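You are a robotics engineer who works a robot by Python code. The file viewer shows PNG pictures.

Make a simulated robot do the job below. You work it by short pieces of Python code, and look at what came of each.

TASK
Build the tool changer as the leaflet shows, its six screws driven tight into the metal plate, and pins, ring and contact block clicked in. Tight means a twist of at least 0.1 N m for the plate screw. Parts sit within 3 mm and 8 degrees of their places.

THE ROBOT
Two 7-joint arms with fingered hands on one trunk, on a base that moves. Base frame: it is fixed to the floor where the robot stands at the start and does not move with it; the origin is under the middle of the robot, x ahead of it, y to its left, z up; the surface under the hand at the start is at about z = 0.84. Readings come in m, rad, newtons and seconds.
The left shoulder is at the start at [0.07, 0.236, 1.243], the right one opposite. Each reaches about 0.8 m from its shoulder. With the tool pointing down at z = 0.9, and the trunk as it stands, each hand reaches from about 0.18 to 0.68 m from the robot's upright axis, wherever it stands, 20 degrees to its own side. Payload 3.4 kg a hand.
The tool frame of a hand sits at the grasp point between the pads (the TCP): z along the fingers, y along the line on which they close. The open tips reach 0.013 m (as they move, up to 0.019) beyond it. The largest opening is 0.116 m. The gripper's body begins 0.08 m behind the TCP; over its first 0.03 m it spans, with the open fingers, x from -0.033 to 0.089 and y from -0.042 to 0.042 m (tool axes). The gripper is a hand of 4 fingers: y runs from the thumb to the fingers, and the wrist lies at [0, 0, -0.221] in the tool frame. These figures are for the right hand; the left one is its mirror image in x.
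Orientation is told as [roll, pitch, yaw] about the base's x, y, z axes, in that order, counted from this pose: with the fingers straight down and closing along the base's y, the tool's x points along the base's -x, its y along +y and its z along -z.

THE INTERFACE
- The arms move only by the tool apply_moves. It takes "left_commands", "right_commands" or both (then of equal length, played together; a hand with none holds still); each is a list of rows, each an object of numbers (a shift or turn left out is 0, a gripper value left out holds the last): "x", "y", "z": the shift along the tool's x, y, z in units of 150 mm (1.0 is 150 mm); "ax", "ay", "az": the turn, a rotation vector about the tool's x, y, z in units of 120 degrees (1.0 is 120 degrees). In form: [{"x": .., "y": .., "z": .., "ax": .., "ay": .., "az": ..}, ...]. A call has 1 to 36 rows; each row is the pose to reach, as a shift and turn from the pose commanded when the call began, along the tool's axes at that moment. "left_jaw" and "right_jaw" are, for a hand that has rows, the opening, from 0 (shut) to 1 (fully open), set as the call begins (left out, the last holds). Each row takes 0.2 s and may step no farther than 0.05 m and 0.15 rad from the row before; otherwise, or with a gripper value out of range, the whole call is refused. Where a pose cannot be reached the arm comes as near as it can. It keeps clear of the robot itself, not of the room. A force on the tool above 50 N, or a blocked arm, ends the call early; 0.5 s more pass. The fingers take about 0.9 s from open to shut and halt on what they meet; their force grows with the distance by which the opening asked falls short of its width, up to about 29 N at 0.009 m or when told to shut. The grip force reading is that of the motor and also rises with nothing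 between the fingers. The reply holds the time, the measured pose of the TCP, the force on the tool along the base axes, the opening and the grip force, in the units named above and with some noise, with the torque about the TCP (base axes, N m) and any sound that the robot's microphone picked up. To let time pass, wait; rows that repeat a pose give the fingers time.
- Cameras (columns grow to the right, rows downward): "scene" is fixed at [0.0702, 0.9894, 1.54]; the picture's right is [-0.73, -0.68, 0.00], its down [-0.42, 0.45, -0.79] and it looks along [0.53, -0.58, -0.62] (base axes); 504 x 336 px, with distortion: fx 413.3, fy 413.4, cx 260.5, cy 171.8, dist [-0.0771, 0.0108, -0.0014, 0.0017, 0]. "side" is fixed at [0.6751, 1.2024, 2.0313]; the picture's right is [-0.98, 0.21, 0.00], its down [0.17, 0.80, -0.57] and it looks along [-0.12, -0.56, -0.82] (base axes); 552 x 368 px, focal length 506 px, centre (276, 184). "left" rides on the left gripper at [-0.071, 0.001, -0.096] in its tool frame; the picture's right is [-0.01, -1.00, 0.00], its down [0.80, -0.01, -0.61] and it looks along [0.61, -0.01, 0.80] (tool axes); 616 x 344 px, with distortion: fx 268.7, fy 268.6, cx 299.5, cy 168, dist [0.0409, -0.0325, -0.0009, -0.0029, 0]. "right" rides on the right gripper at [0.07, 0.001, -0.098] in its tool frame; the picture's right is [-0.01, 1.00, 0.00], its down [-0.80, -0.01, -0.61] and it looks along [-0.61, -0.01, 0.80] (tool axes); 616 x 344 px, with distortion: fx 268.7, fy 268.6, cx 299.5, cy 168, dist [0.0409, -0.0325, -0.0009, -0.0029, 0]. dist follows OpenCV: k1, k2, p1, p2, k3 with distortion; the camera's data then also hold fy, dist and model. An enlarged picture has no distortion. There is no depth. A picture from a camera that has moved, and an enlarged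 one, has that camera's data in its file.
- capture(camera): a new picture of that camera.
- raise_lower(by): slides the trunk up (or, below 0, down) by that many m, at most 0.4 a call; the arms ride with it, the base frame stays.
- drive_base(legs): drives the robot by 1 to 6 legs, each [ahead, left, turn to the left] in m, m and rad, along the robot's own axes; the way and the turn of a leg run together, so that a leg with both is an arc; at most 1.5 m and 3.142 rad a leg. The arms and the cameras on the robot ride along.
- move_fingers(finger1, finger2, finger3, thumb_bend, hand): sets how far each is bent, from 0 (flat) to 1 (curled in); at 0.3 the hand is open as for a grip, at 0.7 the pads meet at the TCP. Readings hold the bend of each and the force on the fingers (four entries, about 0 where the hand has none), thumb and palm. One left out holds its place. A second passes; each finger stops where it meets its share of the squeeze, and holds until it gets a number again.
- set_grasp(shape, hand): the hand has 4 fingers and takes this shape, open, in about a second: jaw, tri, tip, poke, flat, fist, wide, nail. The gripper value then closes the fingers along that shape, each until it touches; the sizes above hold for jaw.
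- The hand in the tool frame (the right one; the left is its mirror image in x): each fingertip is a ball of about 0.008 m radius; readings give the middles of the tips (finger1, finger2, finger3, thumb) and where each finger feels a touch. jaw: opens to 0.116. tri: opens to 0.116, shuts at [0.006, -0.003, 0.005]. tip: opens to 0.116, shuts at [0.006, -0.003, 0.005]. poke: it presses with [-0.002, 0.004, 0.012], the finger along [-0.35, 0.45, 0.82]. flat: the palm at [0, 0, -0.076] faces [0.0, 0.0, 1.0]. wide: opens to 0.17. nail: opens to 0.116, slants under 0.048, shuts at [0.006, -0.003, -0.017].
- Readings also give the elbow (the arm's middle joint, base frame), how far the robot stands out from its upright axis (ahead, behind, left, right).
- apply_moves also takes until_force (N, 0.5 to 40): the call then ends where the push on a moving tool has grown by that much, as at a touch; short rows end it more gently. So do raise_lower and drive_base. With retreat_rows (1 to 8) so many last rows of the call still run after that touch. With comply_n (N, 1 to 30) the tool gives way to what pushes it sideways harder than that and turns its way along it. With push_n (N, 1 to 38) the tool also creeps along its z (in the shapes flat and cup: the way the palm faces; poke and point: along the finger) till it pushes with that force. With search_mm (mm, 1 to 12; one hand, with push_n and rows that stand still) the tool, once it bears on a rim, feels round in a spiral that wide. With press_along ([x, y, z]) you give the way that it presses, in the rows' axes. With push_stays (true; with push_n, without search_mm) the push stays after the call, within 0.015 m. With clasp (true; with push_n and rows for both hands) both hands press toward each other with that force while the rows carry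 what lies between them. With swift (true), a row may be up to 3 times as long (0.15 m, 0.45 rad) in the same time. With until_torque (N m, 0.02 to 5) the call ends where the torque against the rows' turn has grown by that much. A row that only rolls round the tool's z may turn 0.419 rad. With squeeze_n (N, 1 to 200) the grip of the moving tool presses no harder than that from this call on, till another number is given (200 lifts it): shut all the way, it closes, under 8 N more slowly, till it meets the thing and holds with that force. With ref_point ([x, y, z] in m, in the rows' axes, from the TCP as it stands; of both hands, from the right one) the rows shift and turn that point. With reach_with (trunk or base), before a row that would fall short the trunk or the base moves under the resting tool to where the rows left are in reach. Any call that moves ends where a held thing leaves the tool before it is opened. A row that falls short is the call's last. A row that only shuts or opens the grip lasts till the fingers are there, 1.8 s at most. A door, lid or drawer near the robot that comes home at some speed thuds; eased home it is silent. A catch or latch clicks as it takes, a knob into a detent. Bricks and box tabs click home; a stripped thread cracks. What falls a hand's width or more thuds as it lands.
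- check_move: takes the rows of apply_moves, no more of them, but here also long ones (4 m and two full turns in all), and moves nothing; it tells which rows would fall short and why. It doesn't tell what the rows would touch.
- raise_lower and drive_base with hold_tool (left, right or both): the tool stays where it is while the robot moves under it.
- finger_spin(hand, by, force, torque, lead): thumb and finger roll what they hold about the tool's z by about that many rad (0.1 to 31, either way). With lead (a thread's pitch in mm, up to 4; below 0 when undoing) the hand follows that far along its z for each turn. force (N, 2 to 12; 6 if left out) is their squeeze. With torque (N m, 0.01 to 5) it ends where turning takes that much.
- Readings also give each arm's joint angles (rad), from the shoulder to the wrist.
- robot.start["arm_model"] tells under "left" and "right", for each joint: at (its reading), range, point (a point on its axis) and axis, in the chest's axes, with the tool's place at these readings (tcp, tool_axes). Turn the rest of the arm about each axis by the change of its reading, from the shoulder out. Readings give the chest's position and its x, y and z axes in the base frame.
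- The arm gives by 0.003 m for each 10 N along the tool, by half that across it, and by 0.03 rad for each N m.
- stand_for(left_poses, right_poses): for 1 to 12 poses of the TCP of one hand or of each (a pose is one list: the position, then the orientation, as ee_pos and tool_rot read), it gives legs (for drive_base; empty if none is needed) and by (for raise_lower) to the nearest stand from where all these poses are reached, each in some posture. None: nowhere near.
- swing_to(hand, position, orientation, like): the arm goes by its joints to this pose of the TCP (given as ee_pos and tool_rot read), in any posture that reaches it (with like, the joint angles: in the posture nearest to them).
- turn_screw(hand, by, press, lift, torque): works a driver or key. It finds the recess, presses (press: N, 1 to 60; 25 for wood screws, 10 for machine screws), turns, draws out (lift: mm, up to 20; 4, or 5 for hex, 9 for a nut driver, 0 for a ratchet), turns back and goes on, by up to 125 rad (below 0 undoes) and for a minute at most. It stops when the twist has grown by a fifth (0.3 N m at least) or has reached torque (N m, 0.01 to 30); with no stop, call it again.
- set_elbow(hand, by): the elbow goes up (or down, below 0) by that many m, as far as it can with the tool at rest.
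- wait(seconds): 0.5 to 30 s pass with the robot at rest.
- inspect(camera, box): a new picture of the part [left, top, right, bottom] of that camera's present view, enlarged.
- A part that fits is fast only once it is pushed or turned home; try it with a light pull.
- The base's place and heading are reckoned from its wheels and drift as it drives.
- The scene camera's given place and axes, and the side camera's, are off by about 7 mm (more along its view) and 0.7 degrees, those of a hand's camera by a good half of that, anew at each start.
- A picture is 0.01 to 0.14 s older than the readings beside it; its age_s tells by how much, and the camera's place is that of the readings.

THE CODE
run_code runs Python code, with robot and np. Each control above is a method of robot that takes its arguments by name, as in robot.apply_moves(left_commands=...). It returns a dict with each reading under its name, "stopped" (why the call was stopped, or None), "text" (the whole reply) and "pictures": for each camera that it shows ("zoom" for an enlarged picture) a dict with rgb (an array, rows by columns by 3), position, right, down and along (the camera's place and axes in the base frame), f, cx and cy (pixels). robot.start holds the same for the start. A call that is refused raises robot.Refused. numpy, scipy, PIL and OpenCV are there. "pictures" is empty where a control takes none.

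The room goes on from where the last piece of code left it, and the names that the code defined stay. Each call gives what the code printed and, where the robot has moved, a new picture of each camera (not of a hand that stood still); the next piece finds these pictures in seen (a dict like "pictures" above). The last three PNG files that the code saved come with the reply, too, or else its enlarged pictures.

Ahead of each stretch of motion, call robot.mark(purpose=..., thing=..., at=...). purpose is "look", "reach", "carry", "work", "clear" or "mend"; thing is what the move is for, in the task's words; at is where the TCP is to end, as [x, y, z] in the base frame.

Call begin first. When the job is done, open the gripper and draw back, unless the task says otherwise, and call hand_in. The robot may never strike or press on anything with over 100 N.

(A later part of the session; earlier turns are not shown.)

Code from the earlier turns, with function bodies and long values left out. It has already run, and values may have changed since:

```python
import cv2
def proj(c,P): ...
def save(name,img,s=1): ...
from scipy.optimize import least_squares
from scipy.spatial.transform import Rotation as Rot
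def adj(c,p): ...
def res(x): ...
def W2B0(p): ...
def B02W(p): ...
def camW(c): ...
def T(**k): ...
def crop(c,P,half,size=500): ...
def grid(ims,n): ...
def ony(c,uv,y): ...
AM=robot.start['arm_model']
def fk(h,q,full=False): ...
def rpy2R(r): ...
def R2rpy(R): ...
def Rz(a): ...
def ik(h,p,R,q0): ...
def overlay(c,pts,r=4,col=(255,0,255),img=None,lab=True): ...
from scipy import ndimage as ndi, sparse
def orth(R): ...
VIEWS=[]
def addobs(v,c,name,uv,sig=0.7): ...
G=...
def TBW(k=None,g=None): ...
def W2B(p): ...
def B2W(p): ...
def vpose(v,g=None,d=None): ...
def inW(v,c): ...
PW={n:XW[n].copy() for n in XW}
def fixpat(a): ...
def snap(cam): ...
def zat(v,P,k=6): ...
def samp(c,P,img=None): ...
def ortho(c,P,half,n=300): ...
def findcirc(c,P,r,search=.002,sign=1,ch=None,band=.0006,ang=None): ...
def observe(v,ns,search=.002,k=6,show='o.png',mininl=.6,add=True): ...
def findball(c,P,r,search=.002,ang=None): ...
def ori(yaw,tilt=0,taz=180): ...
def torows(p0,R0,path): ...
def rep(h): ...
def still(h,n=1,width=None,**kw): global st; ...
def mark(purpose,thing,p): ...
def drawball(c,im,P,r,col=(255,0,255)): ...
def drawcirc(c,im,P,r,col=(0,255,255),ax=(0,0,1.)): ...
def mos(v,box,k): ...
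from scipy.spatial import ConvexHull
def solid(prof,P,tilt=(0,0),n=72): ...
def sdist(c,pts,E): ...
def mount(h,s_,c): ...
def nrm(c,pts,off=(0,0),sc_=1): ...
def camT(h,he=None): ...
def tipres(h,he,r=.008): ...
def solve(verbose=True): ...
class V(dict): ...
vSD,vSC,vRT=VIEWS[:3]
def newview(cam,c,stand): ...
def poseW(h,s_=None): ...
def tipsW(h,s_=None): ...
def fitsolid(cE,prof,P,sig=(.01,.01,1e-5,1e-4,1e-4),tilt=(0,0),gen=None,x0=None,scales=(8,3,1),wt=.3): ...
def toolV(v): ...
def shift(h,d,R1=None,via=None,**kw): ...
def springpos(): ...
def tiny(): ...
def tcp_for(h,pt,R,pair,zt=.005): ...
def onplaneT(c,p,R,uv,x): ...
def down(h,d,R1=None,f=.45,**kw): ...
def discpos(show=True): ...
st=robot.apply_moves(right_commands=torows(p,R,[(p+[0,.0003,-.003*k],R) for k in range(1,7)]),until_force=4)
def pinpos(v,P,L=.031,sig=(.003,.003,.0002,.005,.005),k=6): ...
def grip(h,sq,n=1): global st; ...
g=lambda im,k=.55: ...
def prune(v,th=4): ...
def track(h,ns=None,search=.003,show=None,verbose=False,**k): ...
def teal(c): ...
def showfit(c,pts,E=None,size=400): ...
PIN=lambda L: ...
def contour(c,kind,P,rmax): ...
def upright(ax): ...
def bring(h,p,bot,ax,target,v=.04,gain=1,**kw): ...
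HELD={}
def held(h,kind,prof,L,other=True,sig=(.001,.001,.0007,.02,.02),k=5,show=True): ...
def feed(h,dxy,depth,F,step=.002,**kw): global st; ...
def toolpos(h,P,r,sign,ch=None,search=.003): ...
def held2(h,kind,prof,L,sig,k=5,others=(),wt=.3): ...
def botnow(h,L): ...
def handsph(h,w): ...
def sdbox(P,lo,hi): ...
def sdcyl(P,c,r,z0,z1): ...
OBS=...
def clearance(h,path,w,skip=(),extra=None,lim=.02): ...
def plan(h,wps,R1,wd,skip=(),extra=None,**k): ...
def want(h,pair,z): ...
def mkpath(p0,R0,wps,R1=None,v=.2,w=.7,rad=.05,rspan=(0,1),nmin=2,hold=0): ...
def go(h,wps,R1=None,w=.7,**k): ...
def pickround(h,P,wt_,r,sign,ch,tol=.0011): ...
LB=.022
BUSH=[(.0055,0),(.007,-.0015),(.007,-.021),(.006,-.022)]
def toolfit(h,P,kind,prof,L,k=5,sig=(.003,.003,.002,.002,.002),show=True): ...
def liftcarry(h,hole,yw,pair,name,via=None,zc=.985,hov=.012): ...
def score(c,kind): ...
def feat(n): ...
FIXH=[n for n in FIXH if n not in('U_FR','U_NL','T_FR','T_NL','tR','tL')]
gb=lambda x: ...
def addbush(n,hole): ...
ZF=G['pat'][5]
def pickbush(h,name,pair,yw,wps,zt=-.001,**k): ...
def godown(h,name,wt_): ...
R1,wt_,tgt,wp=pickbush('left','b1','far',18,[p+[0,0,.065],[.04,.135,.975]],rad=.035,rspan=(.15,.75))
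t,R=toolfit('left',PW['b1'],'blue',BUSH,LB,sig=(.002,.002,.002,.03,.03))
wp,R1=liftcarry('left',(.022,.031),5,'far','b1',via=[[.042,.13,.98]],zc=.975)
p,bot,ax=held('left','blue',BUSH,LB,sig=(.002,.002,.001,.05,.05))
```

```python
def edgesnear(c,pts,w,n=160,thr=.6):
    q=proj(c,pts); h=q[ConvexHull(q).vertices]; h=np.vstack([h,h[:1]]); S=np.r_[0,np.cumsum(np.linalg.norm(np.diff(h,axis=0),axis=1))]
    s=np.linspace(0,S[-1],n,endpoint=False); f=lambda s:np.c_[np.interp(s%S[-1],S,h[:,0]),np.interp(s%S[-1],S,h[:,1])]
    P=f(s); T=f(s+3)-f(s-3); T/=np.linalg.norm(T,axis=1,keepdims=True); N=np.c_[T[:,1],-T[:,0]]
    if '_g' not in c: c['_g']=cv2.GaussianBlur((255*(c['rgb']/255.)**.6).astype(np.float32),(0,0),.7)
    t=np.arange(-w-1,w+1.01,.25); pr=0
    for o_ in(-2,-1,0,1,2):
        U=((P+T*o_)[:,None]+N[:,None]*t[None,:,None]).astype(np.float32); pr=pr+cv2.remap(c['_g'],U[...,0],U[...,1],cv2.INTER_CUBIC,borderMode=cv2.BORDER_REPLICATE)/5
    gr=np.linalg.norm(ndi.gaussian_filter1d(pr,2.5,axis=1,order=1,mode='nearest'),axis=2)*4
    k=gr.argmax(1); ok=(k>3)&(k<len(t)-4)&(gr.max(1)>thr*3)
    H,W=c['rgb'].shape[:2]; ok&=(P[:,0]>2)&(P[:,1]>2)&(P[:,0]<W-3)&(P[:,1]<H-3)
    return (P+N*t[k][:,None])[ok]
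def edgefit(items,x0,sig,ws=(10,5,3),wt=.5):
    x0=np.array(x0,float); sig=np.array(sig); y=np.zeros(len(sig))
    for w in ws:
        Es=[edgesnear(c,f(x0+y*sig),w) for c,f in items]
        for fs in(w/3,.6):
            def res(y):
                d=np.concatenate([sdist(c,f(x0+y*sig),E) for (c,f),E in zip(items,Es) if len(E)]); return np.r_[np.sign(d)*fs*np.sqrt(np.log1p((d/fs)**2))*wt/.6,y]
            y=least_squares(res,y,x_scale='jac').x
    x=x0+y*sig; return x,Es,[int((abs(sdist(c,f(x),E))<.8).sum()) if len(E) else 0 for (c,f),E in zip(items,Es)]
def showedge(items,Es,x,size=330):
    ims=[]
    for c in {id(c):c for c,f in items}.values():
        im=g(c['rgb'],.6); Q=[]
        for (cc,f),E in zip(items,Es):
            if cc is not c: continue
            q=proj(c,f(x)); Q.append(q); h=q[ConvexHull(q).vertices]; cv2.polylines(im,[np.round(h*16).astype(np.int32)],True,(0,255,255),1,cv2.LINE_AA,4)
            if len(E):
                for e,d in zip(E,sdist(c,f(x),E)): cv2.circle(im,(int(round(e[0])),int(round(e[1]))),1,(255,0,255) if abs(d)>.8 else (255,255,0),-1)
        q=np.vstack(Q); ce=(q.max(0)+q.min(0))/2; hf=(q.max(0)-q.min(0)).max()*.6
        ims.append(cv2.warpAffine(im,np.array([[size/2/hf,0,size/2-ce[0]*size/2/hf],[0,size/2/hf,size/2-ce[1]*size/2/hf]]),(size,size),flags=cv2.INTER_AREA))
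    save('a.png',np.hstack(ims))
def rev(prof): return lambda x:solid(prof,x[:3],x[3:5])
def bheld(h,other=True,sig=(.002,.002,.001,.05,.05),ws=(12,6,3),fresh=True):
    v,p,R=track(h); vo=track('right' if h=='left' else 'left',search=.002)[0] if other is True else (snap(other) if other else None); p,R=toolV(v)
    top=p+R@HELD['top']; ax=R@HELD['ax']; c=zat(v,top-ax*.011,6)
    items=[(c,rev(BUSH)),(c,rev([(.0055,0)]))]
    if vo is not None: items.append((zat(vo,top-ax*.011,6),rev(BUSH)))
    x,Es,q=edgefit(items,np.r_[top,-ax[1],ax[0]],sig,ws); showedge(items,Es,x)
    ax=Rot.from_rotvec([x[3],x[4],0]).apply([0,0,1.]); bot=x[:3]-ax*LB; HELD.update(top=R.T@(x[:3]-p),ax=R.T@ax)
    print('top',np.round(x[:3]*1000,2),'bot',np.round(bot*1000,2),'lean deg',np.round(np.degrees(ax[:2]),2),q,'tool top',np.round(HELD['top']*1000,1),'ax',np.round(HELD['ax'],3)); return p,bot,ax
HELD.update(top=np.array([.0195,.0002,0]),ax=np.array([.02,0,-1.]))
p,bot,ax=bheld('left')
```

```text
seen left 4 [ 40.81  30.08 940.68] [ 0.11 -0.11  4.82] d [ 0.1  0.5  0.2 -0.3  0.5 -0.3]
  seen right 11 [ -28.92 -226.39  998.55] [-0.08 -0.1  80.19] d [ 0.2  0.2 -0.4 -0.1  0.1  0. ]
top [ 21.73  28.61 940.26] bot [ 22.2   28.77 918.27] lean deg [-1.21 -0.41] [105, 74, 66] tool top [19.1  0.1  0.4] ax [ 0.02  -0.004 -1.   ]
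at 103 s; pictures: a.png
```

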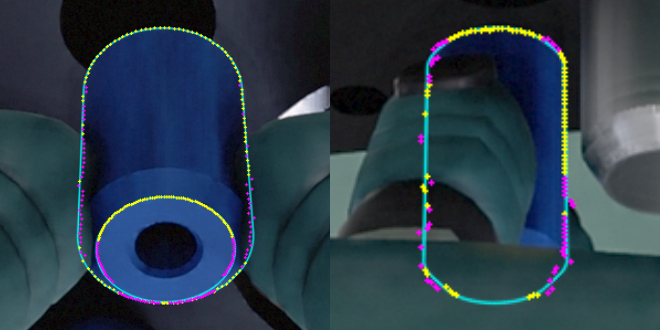

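```python
def seatbush(h,hole,p,bot,ax):
    hole=np.array(hole)
    bring(h,p,bot,ax,np.r_[hole,ZF+.0028],quiet=True,gain=.8)
    p,bot=botnow(h,LB); e=hole-bot[:2]
    if np.linalg.norm(e)>.0013:
        shift(h,np.r_[e,0],quiet=True); p,bot=botnow(h,LB); e=hole-bot[:2]
    dep=min(p[2]-.0133-ZF-.0008,bot[2]-ZF+.0075)
    feed(h,e*.7,dep,3); return botnow(h,LB)
p,bot=seatbush('left',(.022,.031),p,bot,ax); tiny()
```

```text
shift [ 0.2  2.4 -8.5]
  seen left 5 [ 42.13  33.99 931.85] [-0.19  0.91  5.21] d [ 0.2  0.  -0.6 -0.7 -0.6  0.1]
  bottom [ 23.14  32.4  909.78]
  seen left 5 [ 41.29  31.75 931.64] [-0.2   0.94  5.26] d [-1.1  0.2 -0.3  0.1 -0.3 -1.1]
  bottom [ 22.29  30.13 909.58]
left t 106.4 W [ 41.6  33.2 922.6] rpy [-0.09  1.03  5.29] F [0.2 0.6 0.1] T [ 0.03 -0.05 -0.  ] w 0.0011 ff [0.0, 8.9, 8.9, 0.0, 0.1, 0.0] stop None
   tips [[-19.5, 6.6, 3.9], [20.4, 11.3, 4.8], [18.3, -11.5, 5.0], [-18.7, -5.2, 3.9]] q [1.197, 0.23, -1.475, 1.609, -1.918, 1.588, -0.108] elbow [-0.04  0.33  1.15] chest z 1.2468
   > left_touch: [-, [0.0185, 0.0064, 0.0049], [0.0178, -0.0067, 0.0048], -]
   > left joints allow a turn about the tool's z of: [2.793, -3.491]
  seen left 5 [ 40.86  32.86 921.86] [-0.16  1.    5.29] d [-0.6 -0.5 -0.7 -0.9 -0.9 -0.1]
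  bottom [ 21.84  31.25 899.82]
at 106 s; pictures: scene, left, side, t.png
```

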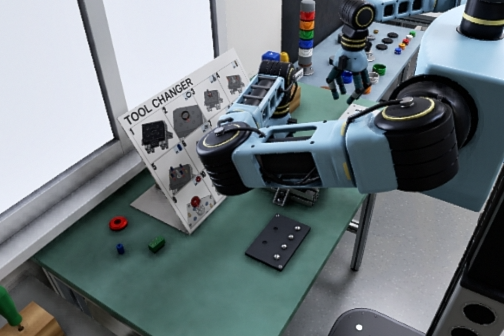

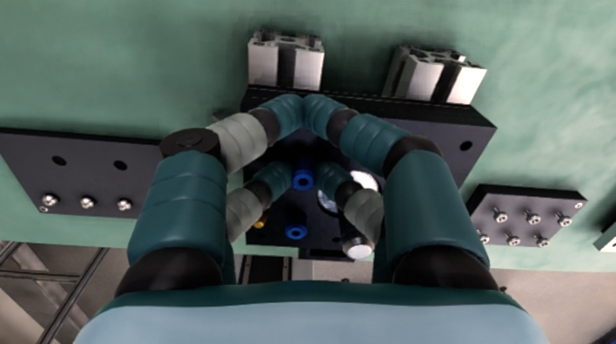

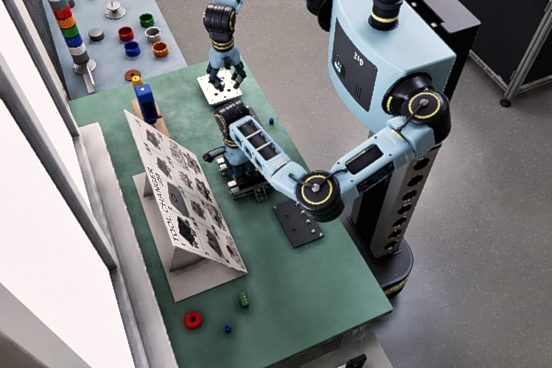

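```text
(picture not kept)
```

```python
def release(h,hole,name):
    p,R=poseW(h); mark('clear','bushing',p+[0,0,.05])
    global st
    st=robot.apply_moves(**{h+'_commands':[dict(x=0.)],h+'_jaw':.026/.116})
    FIXH.remove('B_b'+name); addbush('b'+name,hole)
    v,p,R=track(h); c=zat(v,np.r_[hole,ZF+.01],6)
    items=[(c,lambda x:solid([(.0055,0),(.007,-.0015),(.007,ZF-x[2])],x[:3],x[3:5])),(c,rev([(.0055,0)]))]
    x,Es,q=edgefit(items,np.r_[hole,ZF+.014,0,0],(.0004,.0004,.002,.01,.01),(14,6,3)); showedge(items,Es,x,250); print(x*1000,q,'proud',(x[2]-ZF)*1000)
release('left',(.022,.031),'FL')
p,R=poseW('left')
R1,wt_,tgt,wp=pickbush('left','b3','far',65,[p+[0,0,.06],[.06,.38,.98],[.225,.421,.95]],rad=.07,rspan=(.1,.7))
```

```text
seen left 5 [ 41.41  32.7  922.3 ] [-0.2   0.98  5.27] d [-0.6 -0.4 -0.8 -1.1 -0.7  0. ]
[ 21.6978  30.9682 919.688   -2.5268 -11.3087] [111, 70] proud 12.416238159600358
  clearance {'fixture': (3.3, 0.0, 4), 'rod': (8.5, 0.0, -12), 'pinL': (6.9, 0.0, -1), 'bFL': (5.4, 0.0, 4)}
   18 rows every row is in reach
at 107 s; pictures: scene, left, side, a.png
```

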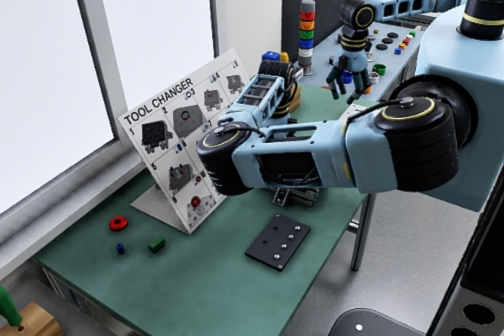

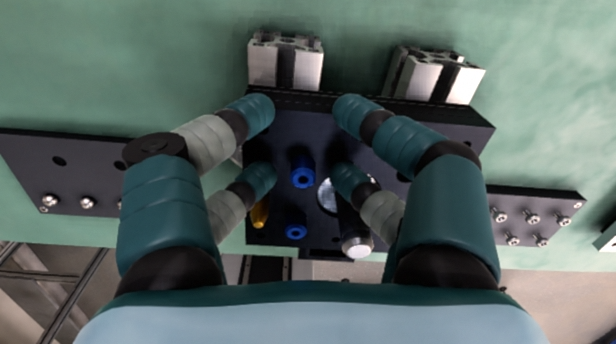

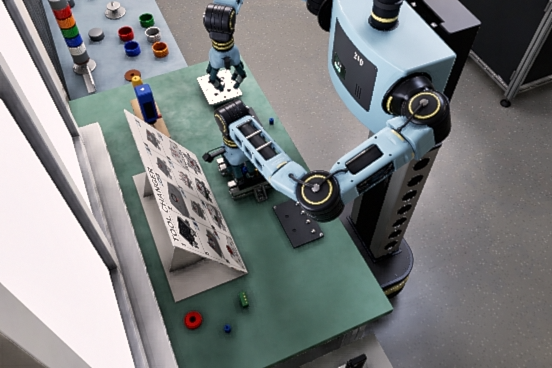

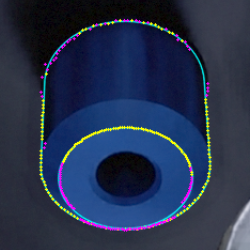

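```python
mark('reach','bushing',tgt)
go('left',wp,R1,rad=.07,rspan=(.1,.7))
t=godown('left','b3',wt_)
def proud(hole,vs,z0=.013):
    items=[]
    for v in vs:
        c=zat(v,np.r_[hole,ZF+.008],6)
        items+=[(c,lambda x:solid([(.0055,0),(.007,-.0015),(.007,ZF-x[2])],x[:3],x[3:5])),(c,rev([(.0055,0)]))]
    x,Es,q=edgefit(items,np.r_[hole,ZF+z0,0,0],(.0004,.0004,.002,.01,.01),(8,4,2.5)); showedge(items,Es,x,250); print(np.round(x*1000,1),q,'proud %.1f'%((x[2]-ZF)*1000))
vr,_,_=track('right')
proud((.022,.031),[vr,vSD]); proud((-.022,.031),[vr,vSD])
```

```text
left t 112.0 W [232.7 421.9 884.7] rpy [-0.14 -0.14 64.83] F [0.5 0.5 0.6] T [-0.04  0.01 -0.01] w 0.0261 ff [0.1, 0.0, 0.1, 0.1, 0.1, 0.0] stop None
   tips [[-19.2, 20.9, 4.9], [18.5, 20.5, 5.3], [18.9, -21.7, 5.2], [-19.3, -20.6, 5.3]] q [1.19, 0.592, -1.23, 0.709, -1.866, 1.403, -0.34] elbow [-0.07  0.42  1.16] chest z 1.2447
   > left joints allow a turn about the tool's z of: [2.618, -3.316]
  part in tool [19.7  2.2 22.5] W [222.4 405.1 862.1] [0.88]
  part in tool [18.  -1.2 -0.4] W [221.9 404.3 861.7] [0.74]
  seen right 11 [ -28.71 -225.39  998.61] [-0.08 -0.05 80.22] d [-0.5 -0.6  0.7 -0.5  0.6 -0.4]
[ 22.1  30.7 920.4  -5.8  -1.6] [147, 147, 91, 71] proud 13.1
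[-22.4  30.7 920.3  -8.1   2.3] [149, 147, 121, 98] proud 13.1
at 113 s; pictures: scene, left, side, a.png
```

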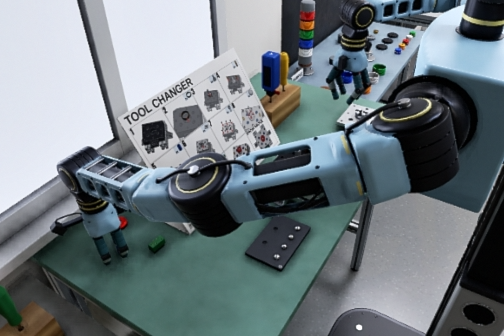

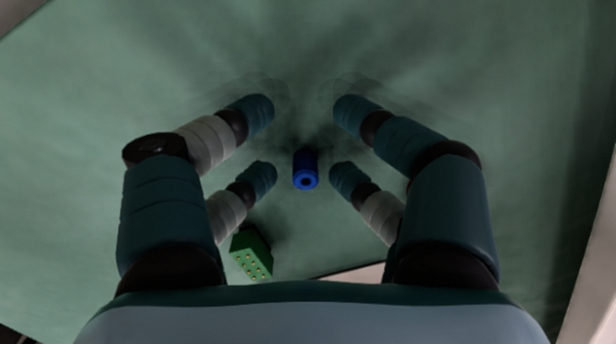

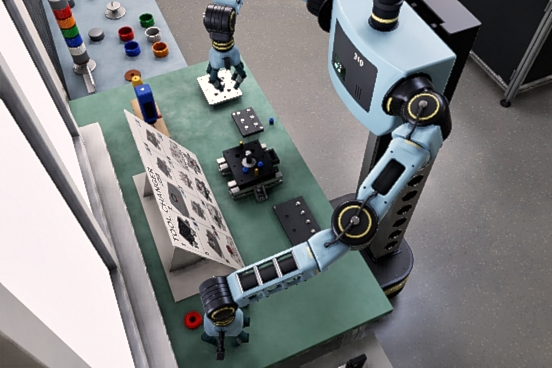

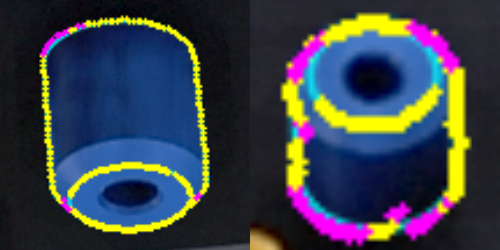

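```python
grip('left',9)
t,R=toolfit('left',PW['b3'],'blue',BUSH,LB,sig=(.002,.002,.0005,.03,.03))
HELD.update(top=t,ax=np.array([0,0,-1.]))
wp,R1=liftcarry('left',(.022,-.031),-5,'far','b3',via=[[.06,.38,.98],[.045,.08,.99]],zc=.985)
```

```text
left t 114.9 W [228.5 420.8 861.3] rpy [-0.17 -0.03 64.8 ] F [-0.2  0.7 -0.7] T [-0.    0.04  0.03] w 0.0027 ff [0.0, 7.5, 7.6, 0.0, 0.0, 0.0] stop None
   tips [[-19.1, 6.3, 3.9], [18.9, 12.4, 4.1], [18.5, -12.7, 3.9], [-19.4, -4.5, 3.9]] q [1.155, 0.572, -1.236, 0.67, -1.866, 1.356, -0.356] elbow [-0.07  0.42  1.15] chest z 1.2447
   > left_mean force: [0.04, -0.15, 0.13]
   > left_touch: [-, [0.0184, 0.0075, 0.004], [0.0193, -0.008, 0.0045], -]
   > right_mean force: [0.16, 0.0, -0.06]
   > left joints allow a turn about the tool's z of: [2.618, -3.316]
  part in tool [18.7 -0.  -0.9] W [220.5 403.9 862.2] [0.6]
  clearance {'fixture': (10.0, 1.0, 15), 'rod': (7.7, 1.0, -12), 'pinR': (10.8, 1.0, -1)}
   20 rows every row is in reach
at 115 s; pictures: scene, left, side, a.png
```

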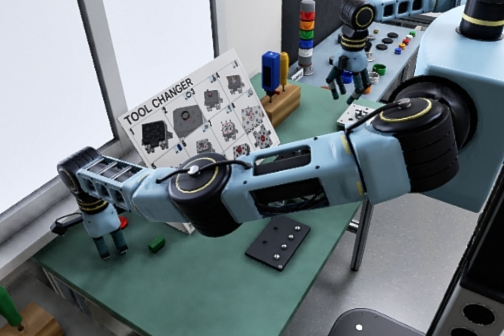

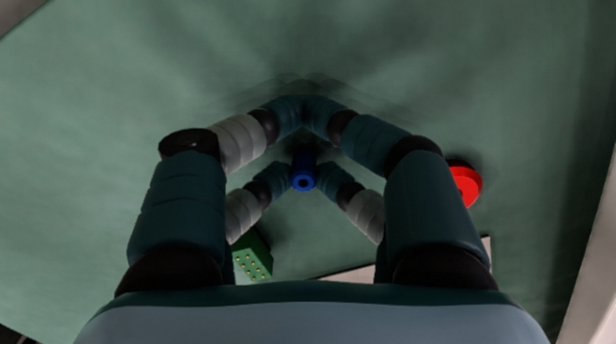

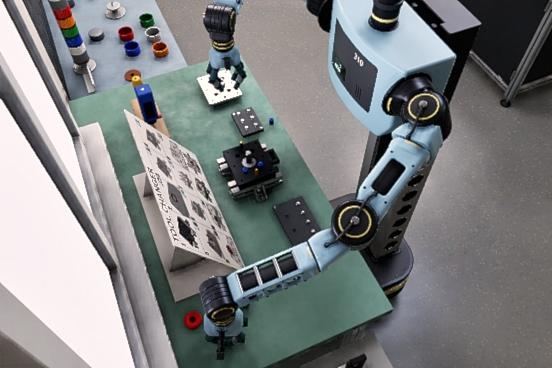

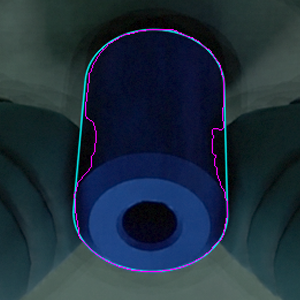

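```python
mark('carry','bushing',wp[-1]-[0,0,.018])
go('left',wp,R1,v=.19,rad=.03,rspan=(.15,.75),quiet=True)
p,bot,ax=bheld('left')
```

```text
seen left 6 [ 41.18 -33.59 938.36] [ 0.34 -0.03 -4.85] d [ 0.6 -0.4 -0.4  0.1 -0.5 -0.2]
  seen right 8 [ -28.83 -226.15  998.24] [-0.08 -0.11 80.2 ] d [-0.3 -1.1  0.5  0.1  0.6  0.1]
top [ 23.58 -32.22 940.16] bot [ 23.82 -32.65 918.16] lean deg [-0.62  1.12] [108, 72, 40] tool top [17.6 -0.1 -1.8] ax [ 0.012  0.025 -1.   ]
at 120 s; pictures: scene, left, side, a.png
```

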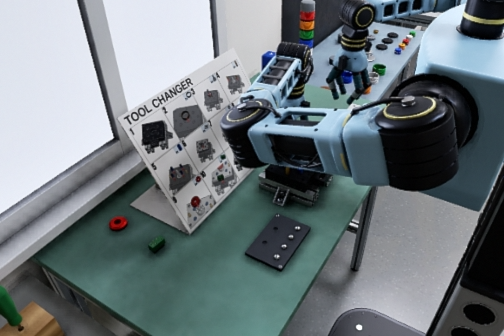

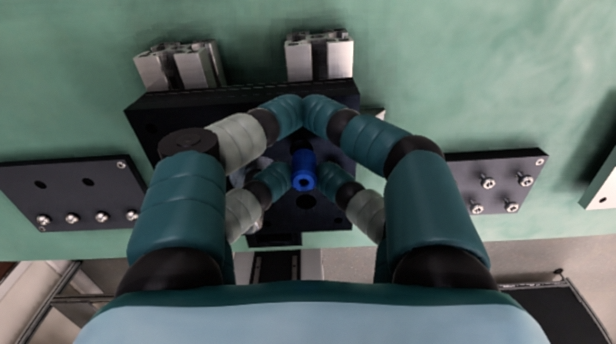

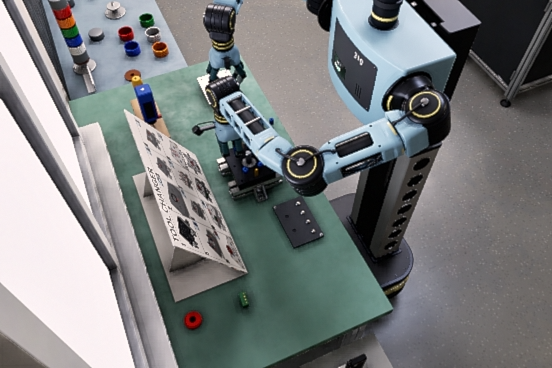

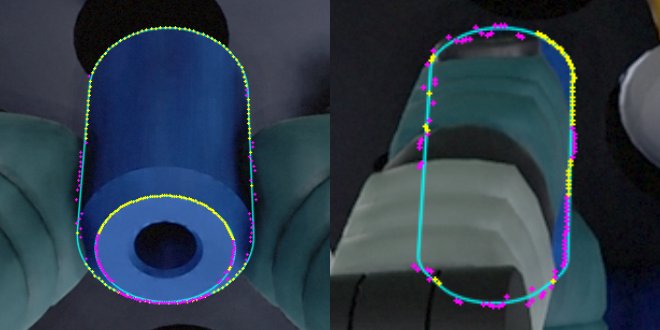

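```python
p,bot=seatbush('left',(.022,-.031),p,bot,ax); tiny()
```

```text
shift [-1.6  1.3 -8.3]
  seen left 6 [ 39.74 -31.38 930.51] [ 1.17  0.66 -4.83] d [ 0.2  0.4  1.1 -1.9 -0.6 -1.5]
  bottom [ 22.16 -30.14 910.51]
left t 122.5 W [ 39.4 -31.3 920.3] rpy [ 1.16  0.5  -4.93] F [-0.2 -0.4  0.2] T [-0.01 -0.02 -0.01] w 0.0029 ff [0.0, 7.3, 8.2, 0.0, 0.0, 0.1] stop None
   tips [[-19.1, 6.3, 3.9], [18.9, 12.4, 4.1], [18.5, -12.7, 3.9], [-19.4, -4.5, 3.9]] q [1.204, -0.021, -1.485, 1.361, -1.946, 1.602, -0.278] elbow [-0.04  0.26  1.15] chest z 1.2472
   > left_touch: [-, [0.0185, 0.0062, 0.0041], [0.0177, -0.0081, 0.0047], -]
   > left joints allow a turn about the tool's z of: [2.618, -3.491]
  seen left 6 [ 39.7  -31.71 921.12] [ 1.16  0.58 -4.85] d [ 0.4 -0.3  0.8 -0.2  1.4  1.4]
  bottom [ 22.16 -30.46 901.1 ]
at 123 s; pictures: scene, left, side, t.png
```

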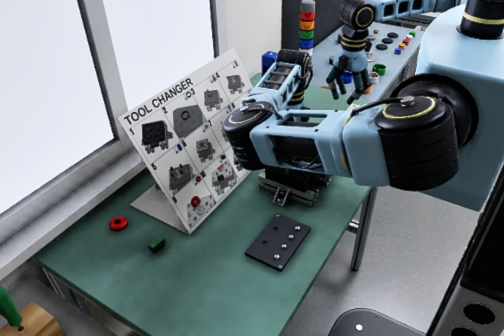

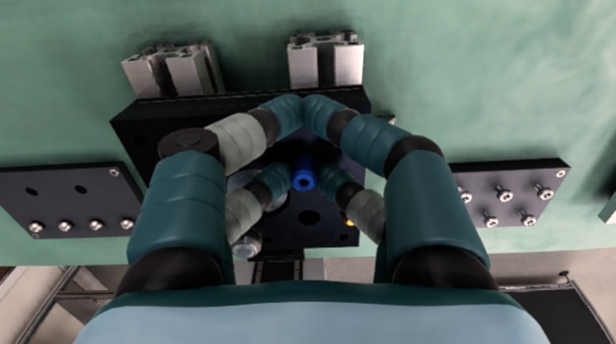

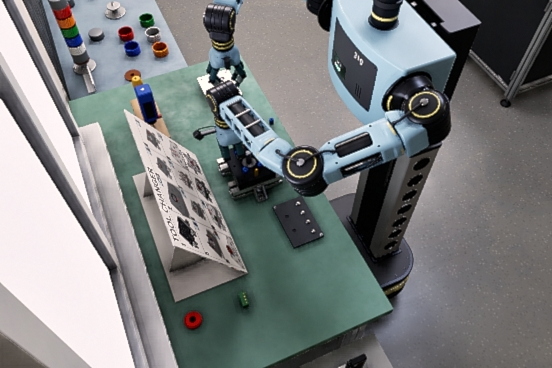

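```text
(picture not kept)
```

```python
release('left',(.022,-.031),'FR')
CH=B2W(st['chest position']); CHR=TBW()[0].T@np.array(st['chest axes']).T; print(CH,np.degrees(np.arctan2(CHR[1,0],CHR[0,0])))
def reachinfo(h,p,R,dz=0,du=0,q0=None):
    q0=np.array(st[h+'_joint angles']) if q0 is None else q0
    q,e=ik(h,CHR.T@(np.array(p)-CH-[du,0,dz]),CHR.T@R,q0); rg=np.array(AM[h]['range']); return q,e,np.minimum(q-rg[:,0],rg[:,1]-q)
T_={'b4':((-.141,-.177,.863),80),'b4hi':((-.141,-.177,.93),80),'NR':((-.041,-.033,.92),5),'plate':((-.04,-.36,.87),0),'platehi':((0,0,1.0),0),'drv':((.208,-.227,.99),0),'drvhi':((.208,-.227,1.08),0),
 'sNL':((-.0855,-.158,1.0),0),'sNLhi':((-.0855,-.158,1.09),0),'sNR':((-.0855,-.222,1.0),0),'hNL':((-.043,.054,1.06),0),'hNR':((-.043,-.054,1.1),0),'hFL':((.043,.054,1.12),0)}
for dz,du in((.06,0),(.1,0),(.14,0),(.1,-.03)):
    print(dz,du,' '.join('%s:%.2f/%.2f%s'%(n,r_[0][3],r_[0][5],'!%.1f'%r_[1] if r_[1]>.05 else '') for n,(p_,y_) in T_.items() for r_ in [reachinfo('right',p_,ori(y_),dz,du)]))
```

```text
seen left 5 [ 39.54 -31.26 921.67] [ 1.09  0.58 -4.8 ] d [ 0.9  0.1 -1.2  0.1 -0.8  0.4]
[ 21.3686 -31.2855 919.8881  -0.967  -12.3825] [126, 72] proud 12.61634792867683
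[-0.3703  0.0604  1.2471] -0.8010207045720938
0.06 0 b4:2.35/-1.11 b4hi:2.49/-1.07!1.2 NR:2.07/-1.43 plate:1.88/-0.93 platehi:1.98/-1.49 drv:1.08/-1.37 drvhi:1.15/-1.53 sNL:2.49/-1.29!0.2 sNLhi:2.49/-1.20!1.5 sNR:2.49/-1.36 hNL:2.04/-1.53 hNR:2.29/-1.53 hFL:1.72/-1.54
0.1 0 b4:2.22/-1.04 b4hi:2.43/-1.16 NR:1.98/-1.38 plate:1.77/-0.82 platehi:1.93/-1.46 drv:1.00/-1.30 drvhi:1.13/-1.46 sNL:2.44/-1.34 sNLhi:2.49/-1.14!1.3 sNR:2.43/-1.26 hNL:2.02/-1.55 hNR:2.29/-1.51 hFL:1.72/-1.52
0.14 0 b4:2.07/-0.96 b4hi:2.31/-1.08 NR:1.87/-1.32 plate:1.64/-0.73 platehi:1.86/-1.42 drv:0.90/-1.23 drvhi:1.09/-1.39 sNL:2.35/-1.27 sNLhi:2.49/-1.09!0.5 sNR:2.34/-1.17 hNL:1.97/-1.55 hNR:2.26/-1.50 hFL:1.71/-1.50
0.1 -0.03 b4:2.15/-1.03 b4hi:2.35/-1.15 NR:1.88/-1.35 plate:1.67/-0.85 platehi:1.82/-1.44 drv:0.69/-1.31 drvhi:0.87/-1.47 sNL:2.33/-1.33 sNLhi:2.44/-1.49 sNR:2.32/-1.26 hNL:1.91/-1.52 hNR:2.18/-1.51 hFL:1.59/-1.52
at 124 s; pictures: scene, left, side, a.png
```

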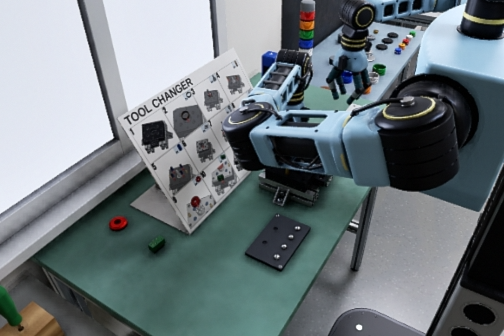

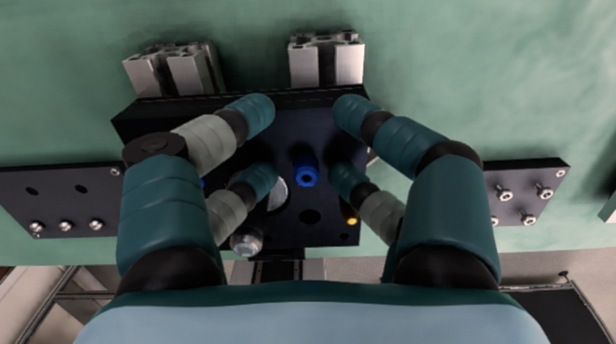

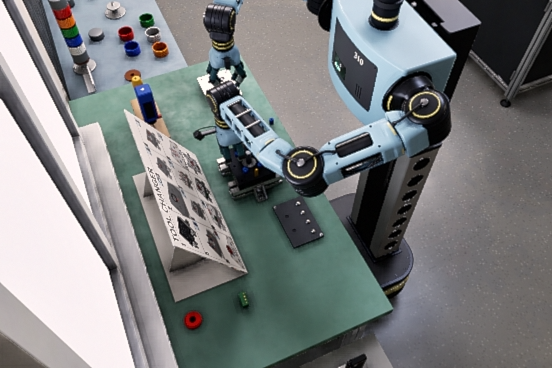

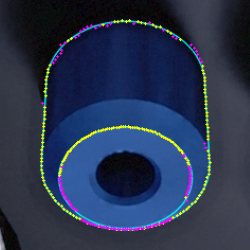

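```python
p,R=poseW('left'); R1=ori(85); tgt=np.array([-.04,.20,1.02]); wp=[p+[0,0,.085],tgt]
plan('left',wp,R1,.026,rad=.04,rspan=(.15,1))
mark('clear','bushing',tgt)
go('left',wp,R1,rad=.04,rspan=(.15,1),quiet=True)
mark('reach','bushing',PW['b4']-ori(80)@want('right','far',0))
st=robot.raise_lower(by=.16,hold_tool='both'); rep('left'); rep('right')
vl,_,_=track('left'); vr,_,_=track('right')
proud((.022,-.031),[vr,vl])
p,R=poseW('right')
R1,wt_,tgt,wp=pickbush('right','b4','far',80,[[-.141,-.177,.94]],rad=.05)
```

```text
clearance {'fixture': (2.2, 0.0, 4), 'rod': (4.8, 0.0, -6), 'pinR': (3.6, 0.0, -1), 'bFL': (17.0, 0.0, -12), 'bFR': (4.3, 0.0, 4)}
   15 rows every row is in reach
left t 130.2 W [ -39.2  202.1 1014.3] rpy [ 0.05 -0.04 84.59] F [ 0.4  0.5 -0.9] T [0.   0.01 0.01] w 0.026 ff [0.0, 0.0, 0.0, 0.1, 0.0, 0.0] stop None
   tips [[-18.9, 20.5, 4.7], [19.3, 19.7, 3.5], [19.1, -20.8, 4.5], [-19.0, -20.6, 5.9]] q [0.967, 0.874, -1.543, 2.159, -2.138, 1.429, 1.241] elbow [-0.13  0.48  1.3 ] chest z 1.4062
right t 130.2 W [ -28.5 -225.   997.2] rpy [-0.08 -0.05 80.15] F [-0.2  0.4  0.8] T [-0.02  0.01  0.02] w 0.0254 ff [0.0, 0.0, 0.1, 0.0, 0.0, 0.0] stop None
   tips [[19.1, 21.2, 3.8], [-19.8, 21.3, 4.9], [-19.4, -20.8, 5.0], [18.6, -20.8, 4.5]] q [1.299, 1.255, -1.925, 2.11, 1.147, -1.101, -2.011] elbow [-0.21 -0.43  1.37] chest z 1.4062
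  seen left 8 [ -39.04  200.74 1014.7 ] [ 0.04 -0.06 84.63] d [ 0.4 -1.2  0.3  0.3 -0.2  0.7]
  seen right 9 [ -29.07 -226.08  997.67] [-0.04 -0.06 80.15] d [-0.4 -1.2  0.5 -0.   0.6  0.1]
[ 21.7 -31.3 920.2  -2.    1.3] [156, 138, 101, 144] proud 13.0
  clearance {'stray': (3.5, 1.0, -1), 'screws': (9.6, 1.0, -12)}
   8 rows every row is in reach
at 130 s; pictures: scene, left, side, a.png
```

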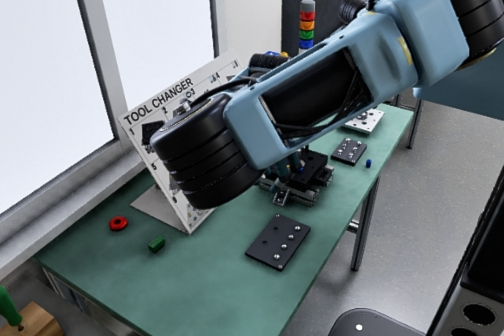

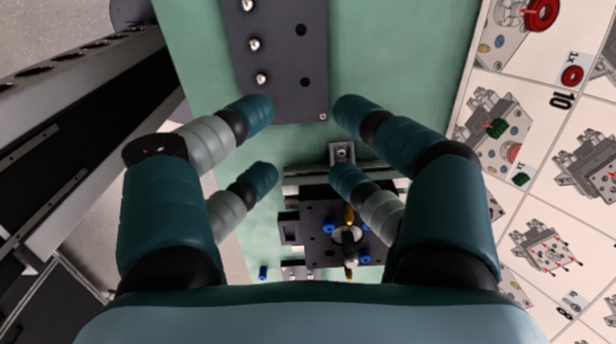

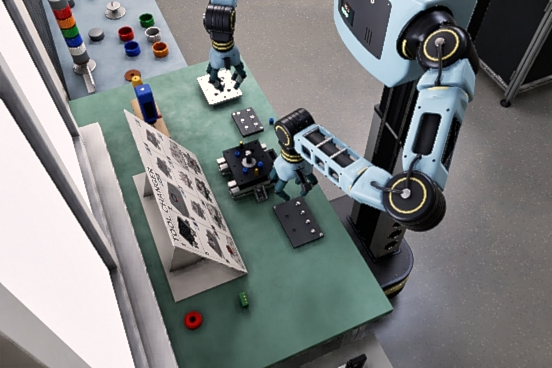

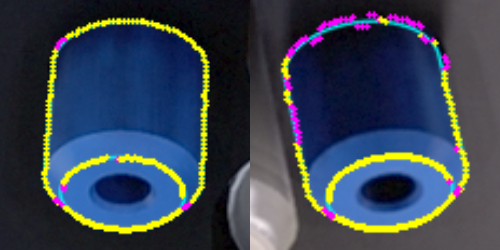

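```python
R1,wt_,tgt,wp=pickbush('right','b4','far',10,[[-.155,-.162,.93]],rad=.05,rspan=(0,.75))
mark('reach','bushing',tgt)
go('right',wp,R1,rad=.05,rspan=(0,.75))
t=godown('right','b4',wt_)
```

```text
clearance {}
   13 rows every row is in reach
right t 133.2 W [-156.2 -161.4  885.2] rpy [-0.06  0.25 10.09] F [ 0.2 -0.3 -0.4] T [-0.03  0.01 -0.02] w 0.0254 ff [0.0, 0.0, 0.0, 0.0, 0.0, 0.0] stop None
   tips [[19.1, 21.2, 3.8], [-19.8, 21.3, 4.9], [-19.4, -20.8, 5.0], [18.6, -20.8, 4.5]] q [0.82, 1.049, -1.97, 2.115, 0.55, -1.011, -0.29] elbow [-0.2  -0.4   1.29] chest z 1.4064
   > right joints allow a turn about the tool's z of: [4.712, -2.967]
  part in tool [-19.5   0.5  24. ] W [-137.2 -157.5  861.1] [0.97]
  part in tool [-20.8   0.1  -3.8] W [-139.2 -158.2  862.3] [0.7]
  part in tool [-18.7  -0.6  -1.1] W [-138.6 -158.1  862.2] [0.77]
at 135 s; pictures: scene, right, side, a.png
```

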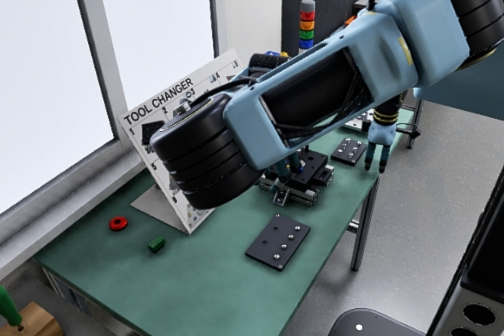

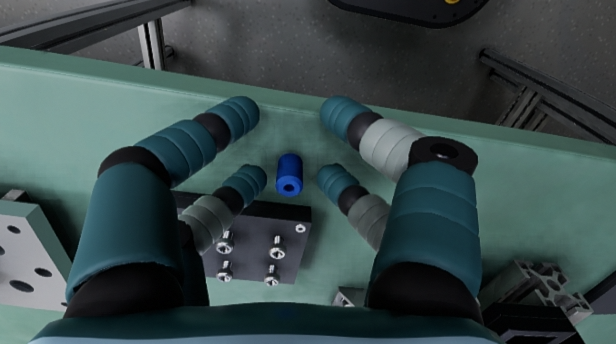

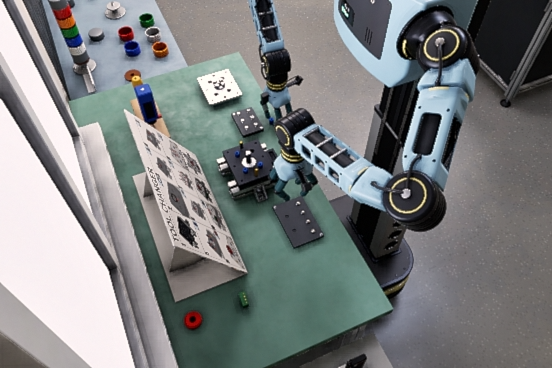

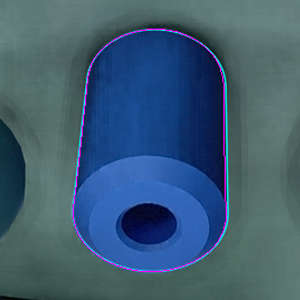

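```python
vs_,_,_=track('right',['b4']); cscrew=zat(vs_,(PW['S_NL']+PW['S_NM'])/2-[0,0,.003],6); save('b.png',cscrew['rgb'],1.5)
FIXH.remove('b4')
grip('right',9)
t,R=toolfit('right',PW['b4'],'blue',BUSH,LB,sig=(.002,.002,.0005,.03,.03),show=False)
HELD.update(top=t,ax=np.array([0,0,-1.]))
wp,R1=liftcarry('right',(-.022,-.031),5,'far','b4',via=[[-.12,-.125,.97]],zc=.975)
```

```text
seen right 1 [-156.84 -160.98  861.3 ] [ 0.01  0.12 10.17] d [ 0.2 -0.1  0.2  0.  -0.  -0. ]
right t 136.8 W [-157.2 -160.8  861.1] rpy [ 0.01  0.13 10.16] F [-0.6  0.7 -0.3] T [ 0.02 -0.01  0.05] w 0.0005 ff [0.0, 8.6, 8.6, 0.1, 0.1, 0.1] stop None
   tips [[19.4, 6.3, 4.0], [-19.3, 12.8, 4.8], [-19.5, -11.6, 4.9], [18.7, -4.4, 3.5]] q [0.778, 0.995, -1.969, 2.021, 0.529, -0.963, -0.281] elbow [-0.2  -0.39  1.28] chest z 1.4064
   > left_mean force: [0.32, 0.15, 0.06]
   > right_mean force: [-0.19, 0.03, 0.07]
   > right_touch: [-, [-0.0194, 0.0071, 0.005], [-0.0184, -0.0068, 0.0047], -]
   > right joints allow a turn about the tool's z of: [4.712, -3.142]
  part in tool [-19.5   0.6  -1.1] W [-138.  -156.8  862.1] [0.63]
  clearance {'fixture': (10.0, 1.0, 14), 'rod': (8.5, 1.0, -12), 'pinR': (11.2, 1.0, -1)}
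   10 rows every row is in reach
at 137 s; pictures: scene, right, side, b.png
```

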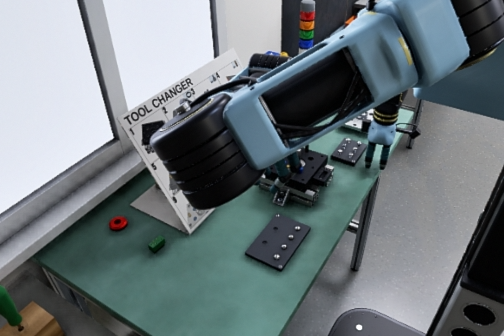

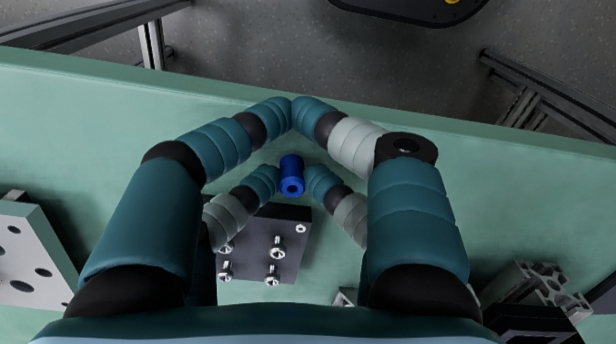

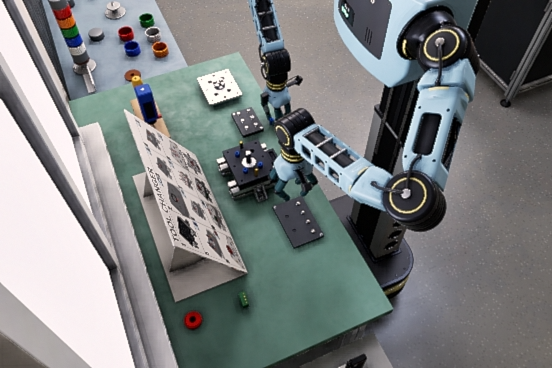

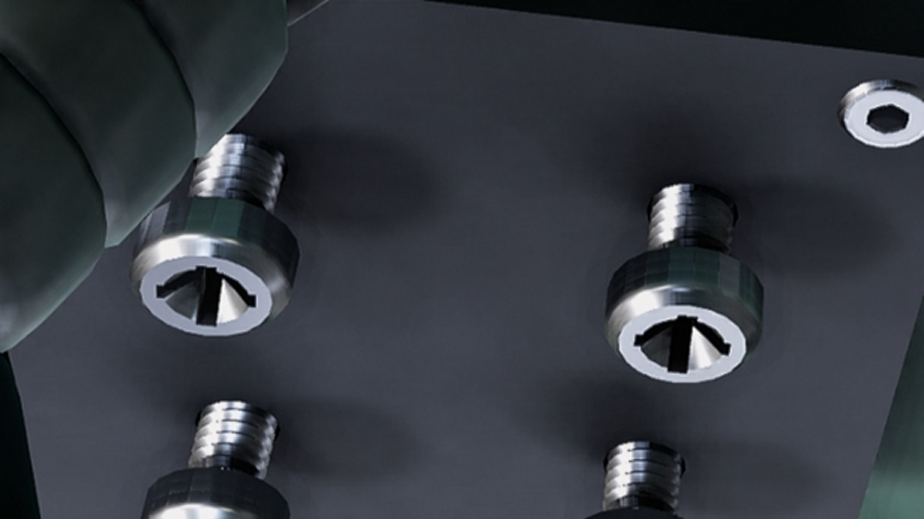

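```python
mark('carry','bushing',wp[-1]-[0,0,.018])
go('right',wp,R1,v=.17,rad=.03,rspan=(.15,.75),quiet=True)
p,bot,ax=bheld('right')
```

```text
seen right 5 [-41.01 -34.61 941.54] [ 0.13 -0.27  5.07] d [ 1.2 -0.3 -0.4 -1.5 -1.2 -1.4]
  seen left 7 [ -38.65  201.39 1014.98] [ 0.02 -0.   84.63] d [ 0.2  0.6  1.  -1.2 -1.1 -0. ]
top [-22.02 -32.21 943.34] bot [-22.23 -32.68 921.35] lean deg [0.54 1.24] [107, 69, 68] tool top [-19.1   0.7  -1.7] ax [-0.016  0.023 -1.   ]
at 140 s; pictures: scene, right, side, a.png
```

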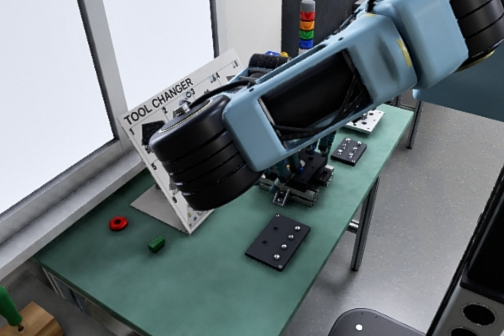

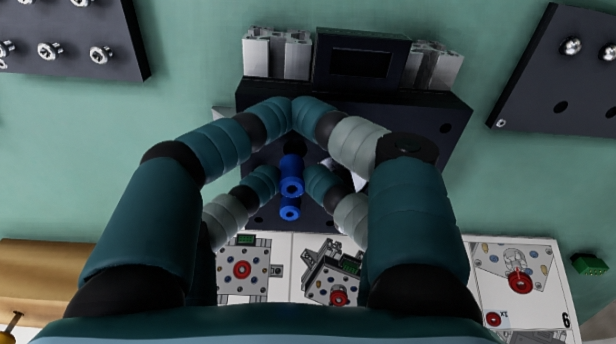

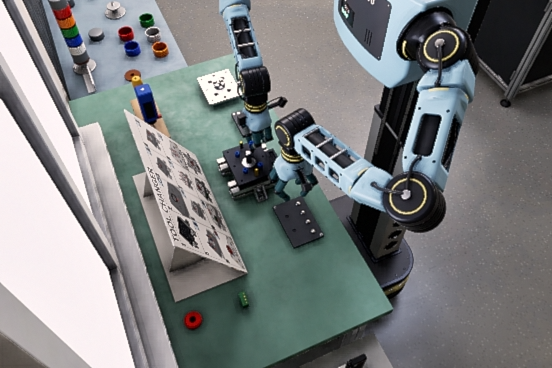

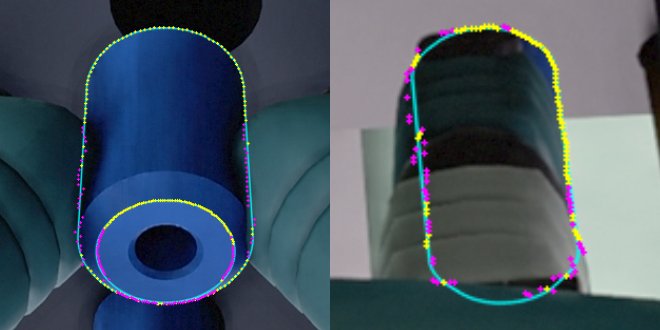

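```python
vsock=[v for v in VIEWS if v['cam']=='right'][-1]; csock=zat(vsock,[-.071,0,.898],4)
p,bot=seatbush('right',(-.022,-.031),p,bot,ax); tiny()
```

```text
shift [  0.1   1.3 -11.5]
  seen right 4 [-40.12 -32.44 928.97] [ 0.77 -0.47  5.05] d [-0.4 -0.7 -0.2 -1.1 -0.3 -0.7]
  bottom [-21.3  -30.33 908.86]
right t 142.9 W [-41.  -33.3 927.1] rpy [ 0.71 -0.44  5.04] F [0.  0.1 1.2] T [-0.02  0.   -0.02] w 0.0012 ff [0.1, 9.4, 9.5, 0.0, 0.1, 0.0] stop stopped in row 5 (right hand): the force on the tool changed by as much as was asked; the commanded pose now lies on the row's line, as far along as the tool got
   tips [[19.4, 6.3, 4.0], [-19.6, 12.1, 3.5], [-19.5, -11.6, 4.9], [18.7, -4.4, 3.5]] q [0.972, 0.604, -1.773, 1.862, 0.899, -1.222, -0.244] elbow [-0.11 -0.31  1.27] chest z 1.4045
   > right_touch: [-, [-0.0193, 0.0074, 0.0041], [-0.0196, -0.0071, 0.0053], -]
   > right joints allow a turn about the tool's z of: [4.363, -3.142]
   > stopped in row 5 (right hand): the force on the tool changed by as much as was asked; the commanded pose now lies on the row's line, as far along as the tool got
  seen right 4 [-41.54 -33.14 926.44] [ 0.76 -0.47  5.03] d [-0.5 -0.  -0.6  0.9 -0.2 -0.1]
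  bottom [-22.71 -31.04 906.33]
at 143 s; pictures: scene, right, side, t.png
```

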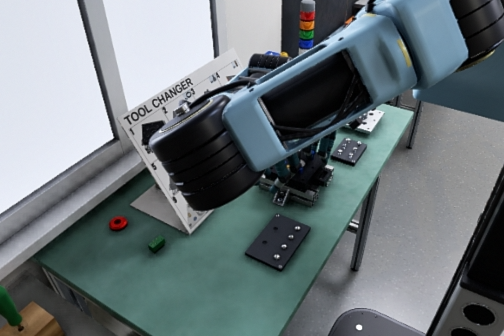

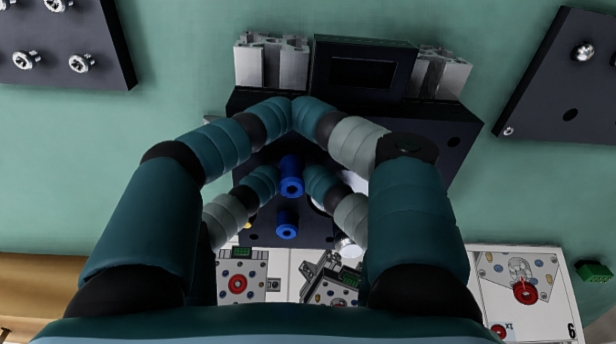

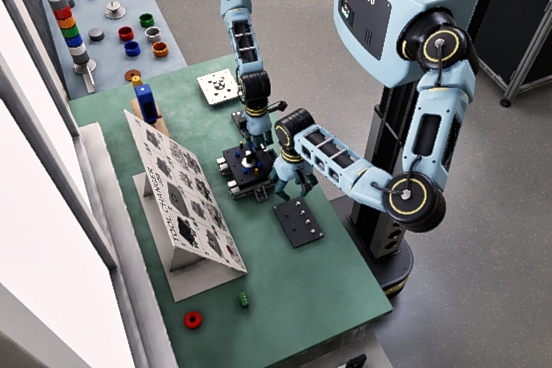

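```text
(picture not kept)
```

```python
p,bot,ax=bheld('right',other=False,sig=(.0005,.0005,.0003,.03,.03),ws=(6,3))
e=np.array([-.022,-.031])-bot[:2]; print(e)
feed('right',e,min(p[2]-.0133-ZF-.0005,.006),3.5,step=.0012); p,bot=botnow('right',LB)
```

```text
seen right 4 [-41.52 -33.13 926.46] [ 0.75 -0.47  5.04] d [-0.5 -0.  -0.6  0.8 -0.1 -0.1]
top [-22.47 -30.91 928.44] bot [-22.5  -31.06 906.44] lean deg [0.06 0.41] [99, 68] tool top [-19.2   0.6  -1.8] ax [-0.01  0.02 -1.  ]
[0.0005 0.0001]
right t 144.4 W [-40.5 -33.  922. ] rpy [ 0.78 -0.39  4.98] F [ 0.8 -0.3 -0.4] T [0.03 0.04 0.  ] w 0.0012 ff [0.1, 9.2, 9.3, 0.1, 0.0, 0.0] stop None
   tips [[19.4, 6.3, 4.0], [-19.6, 12.1, 3.5], [-19.5, -11.6, 4.9], [18.7, -4.4, 3.5]] q [0.967, 0.597, -1.775, 1.845, 0.897, -1.213, -0.25] elbow [-0.11 -0.31  1.26] chest z 1.4046
   > right_touch: [-, [-0.0191, 0.0072, 0.0037], [-0.0187, -0.0071, 0.0047], -]
   > right joints allow a turn about the tool's z of: [4.363, -3.142]
  seen right 4 [-40.75 -33.14 922.4 ] [ 0.76 -0.39  5.07] d [-0.2 -0.2  0.4 -0.2 -0.1  1.5]
  bottom [-21.76 -31.06 902.35]
at 144 s; pictures: scene, right, side, a.png
```

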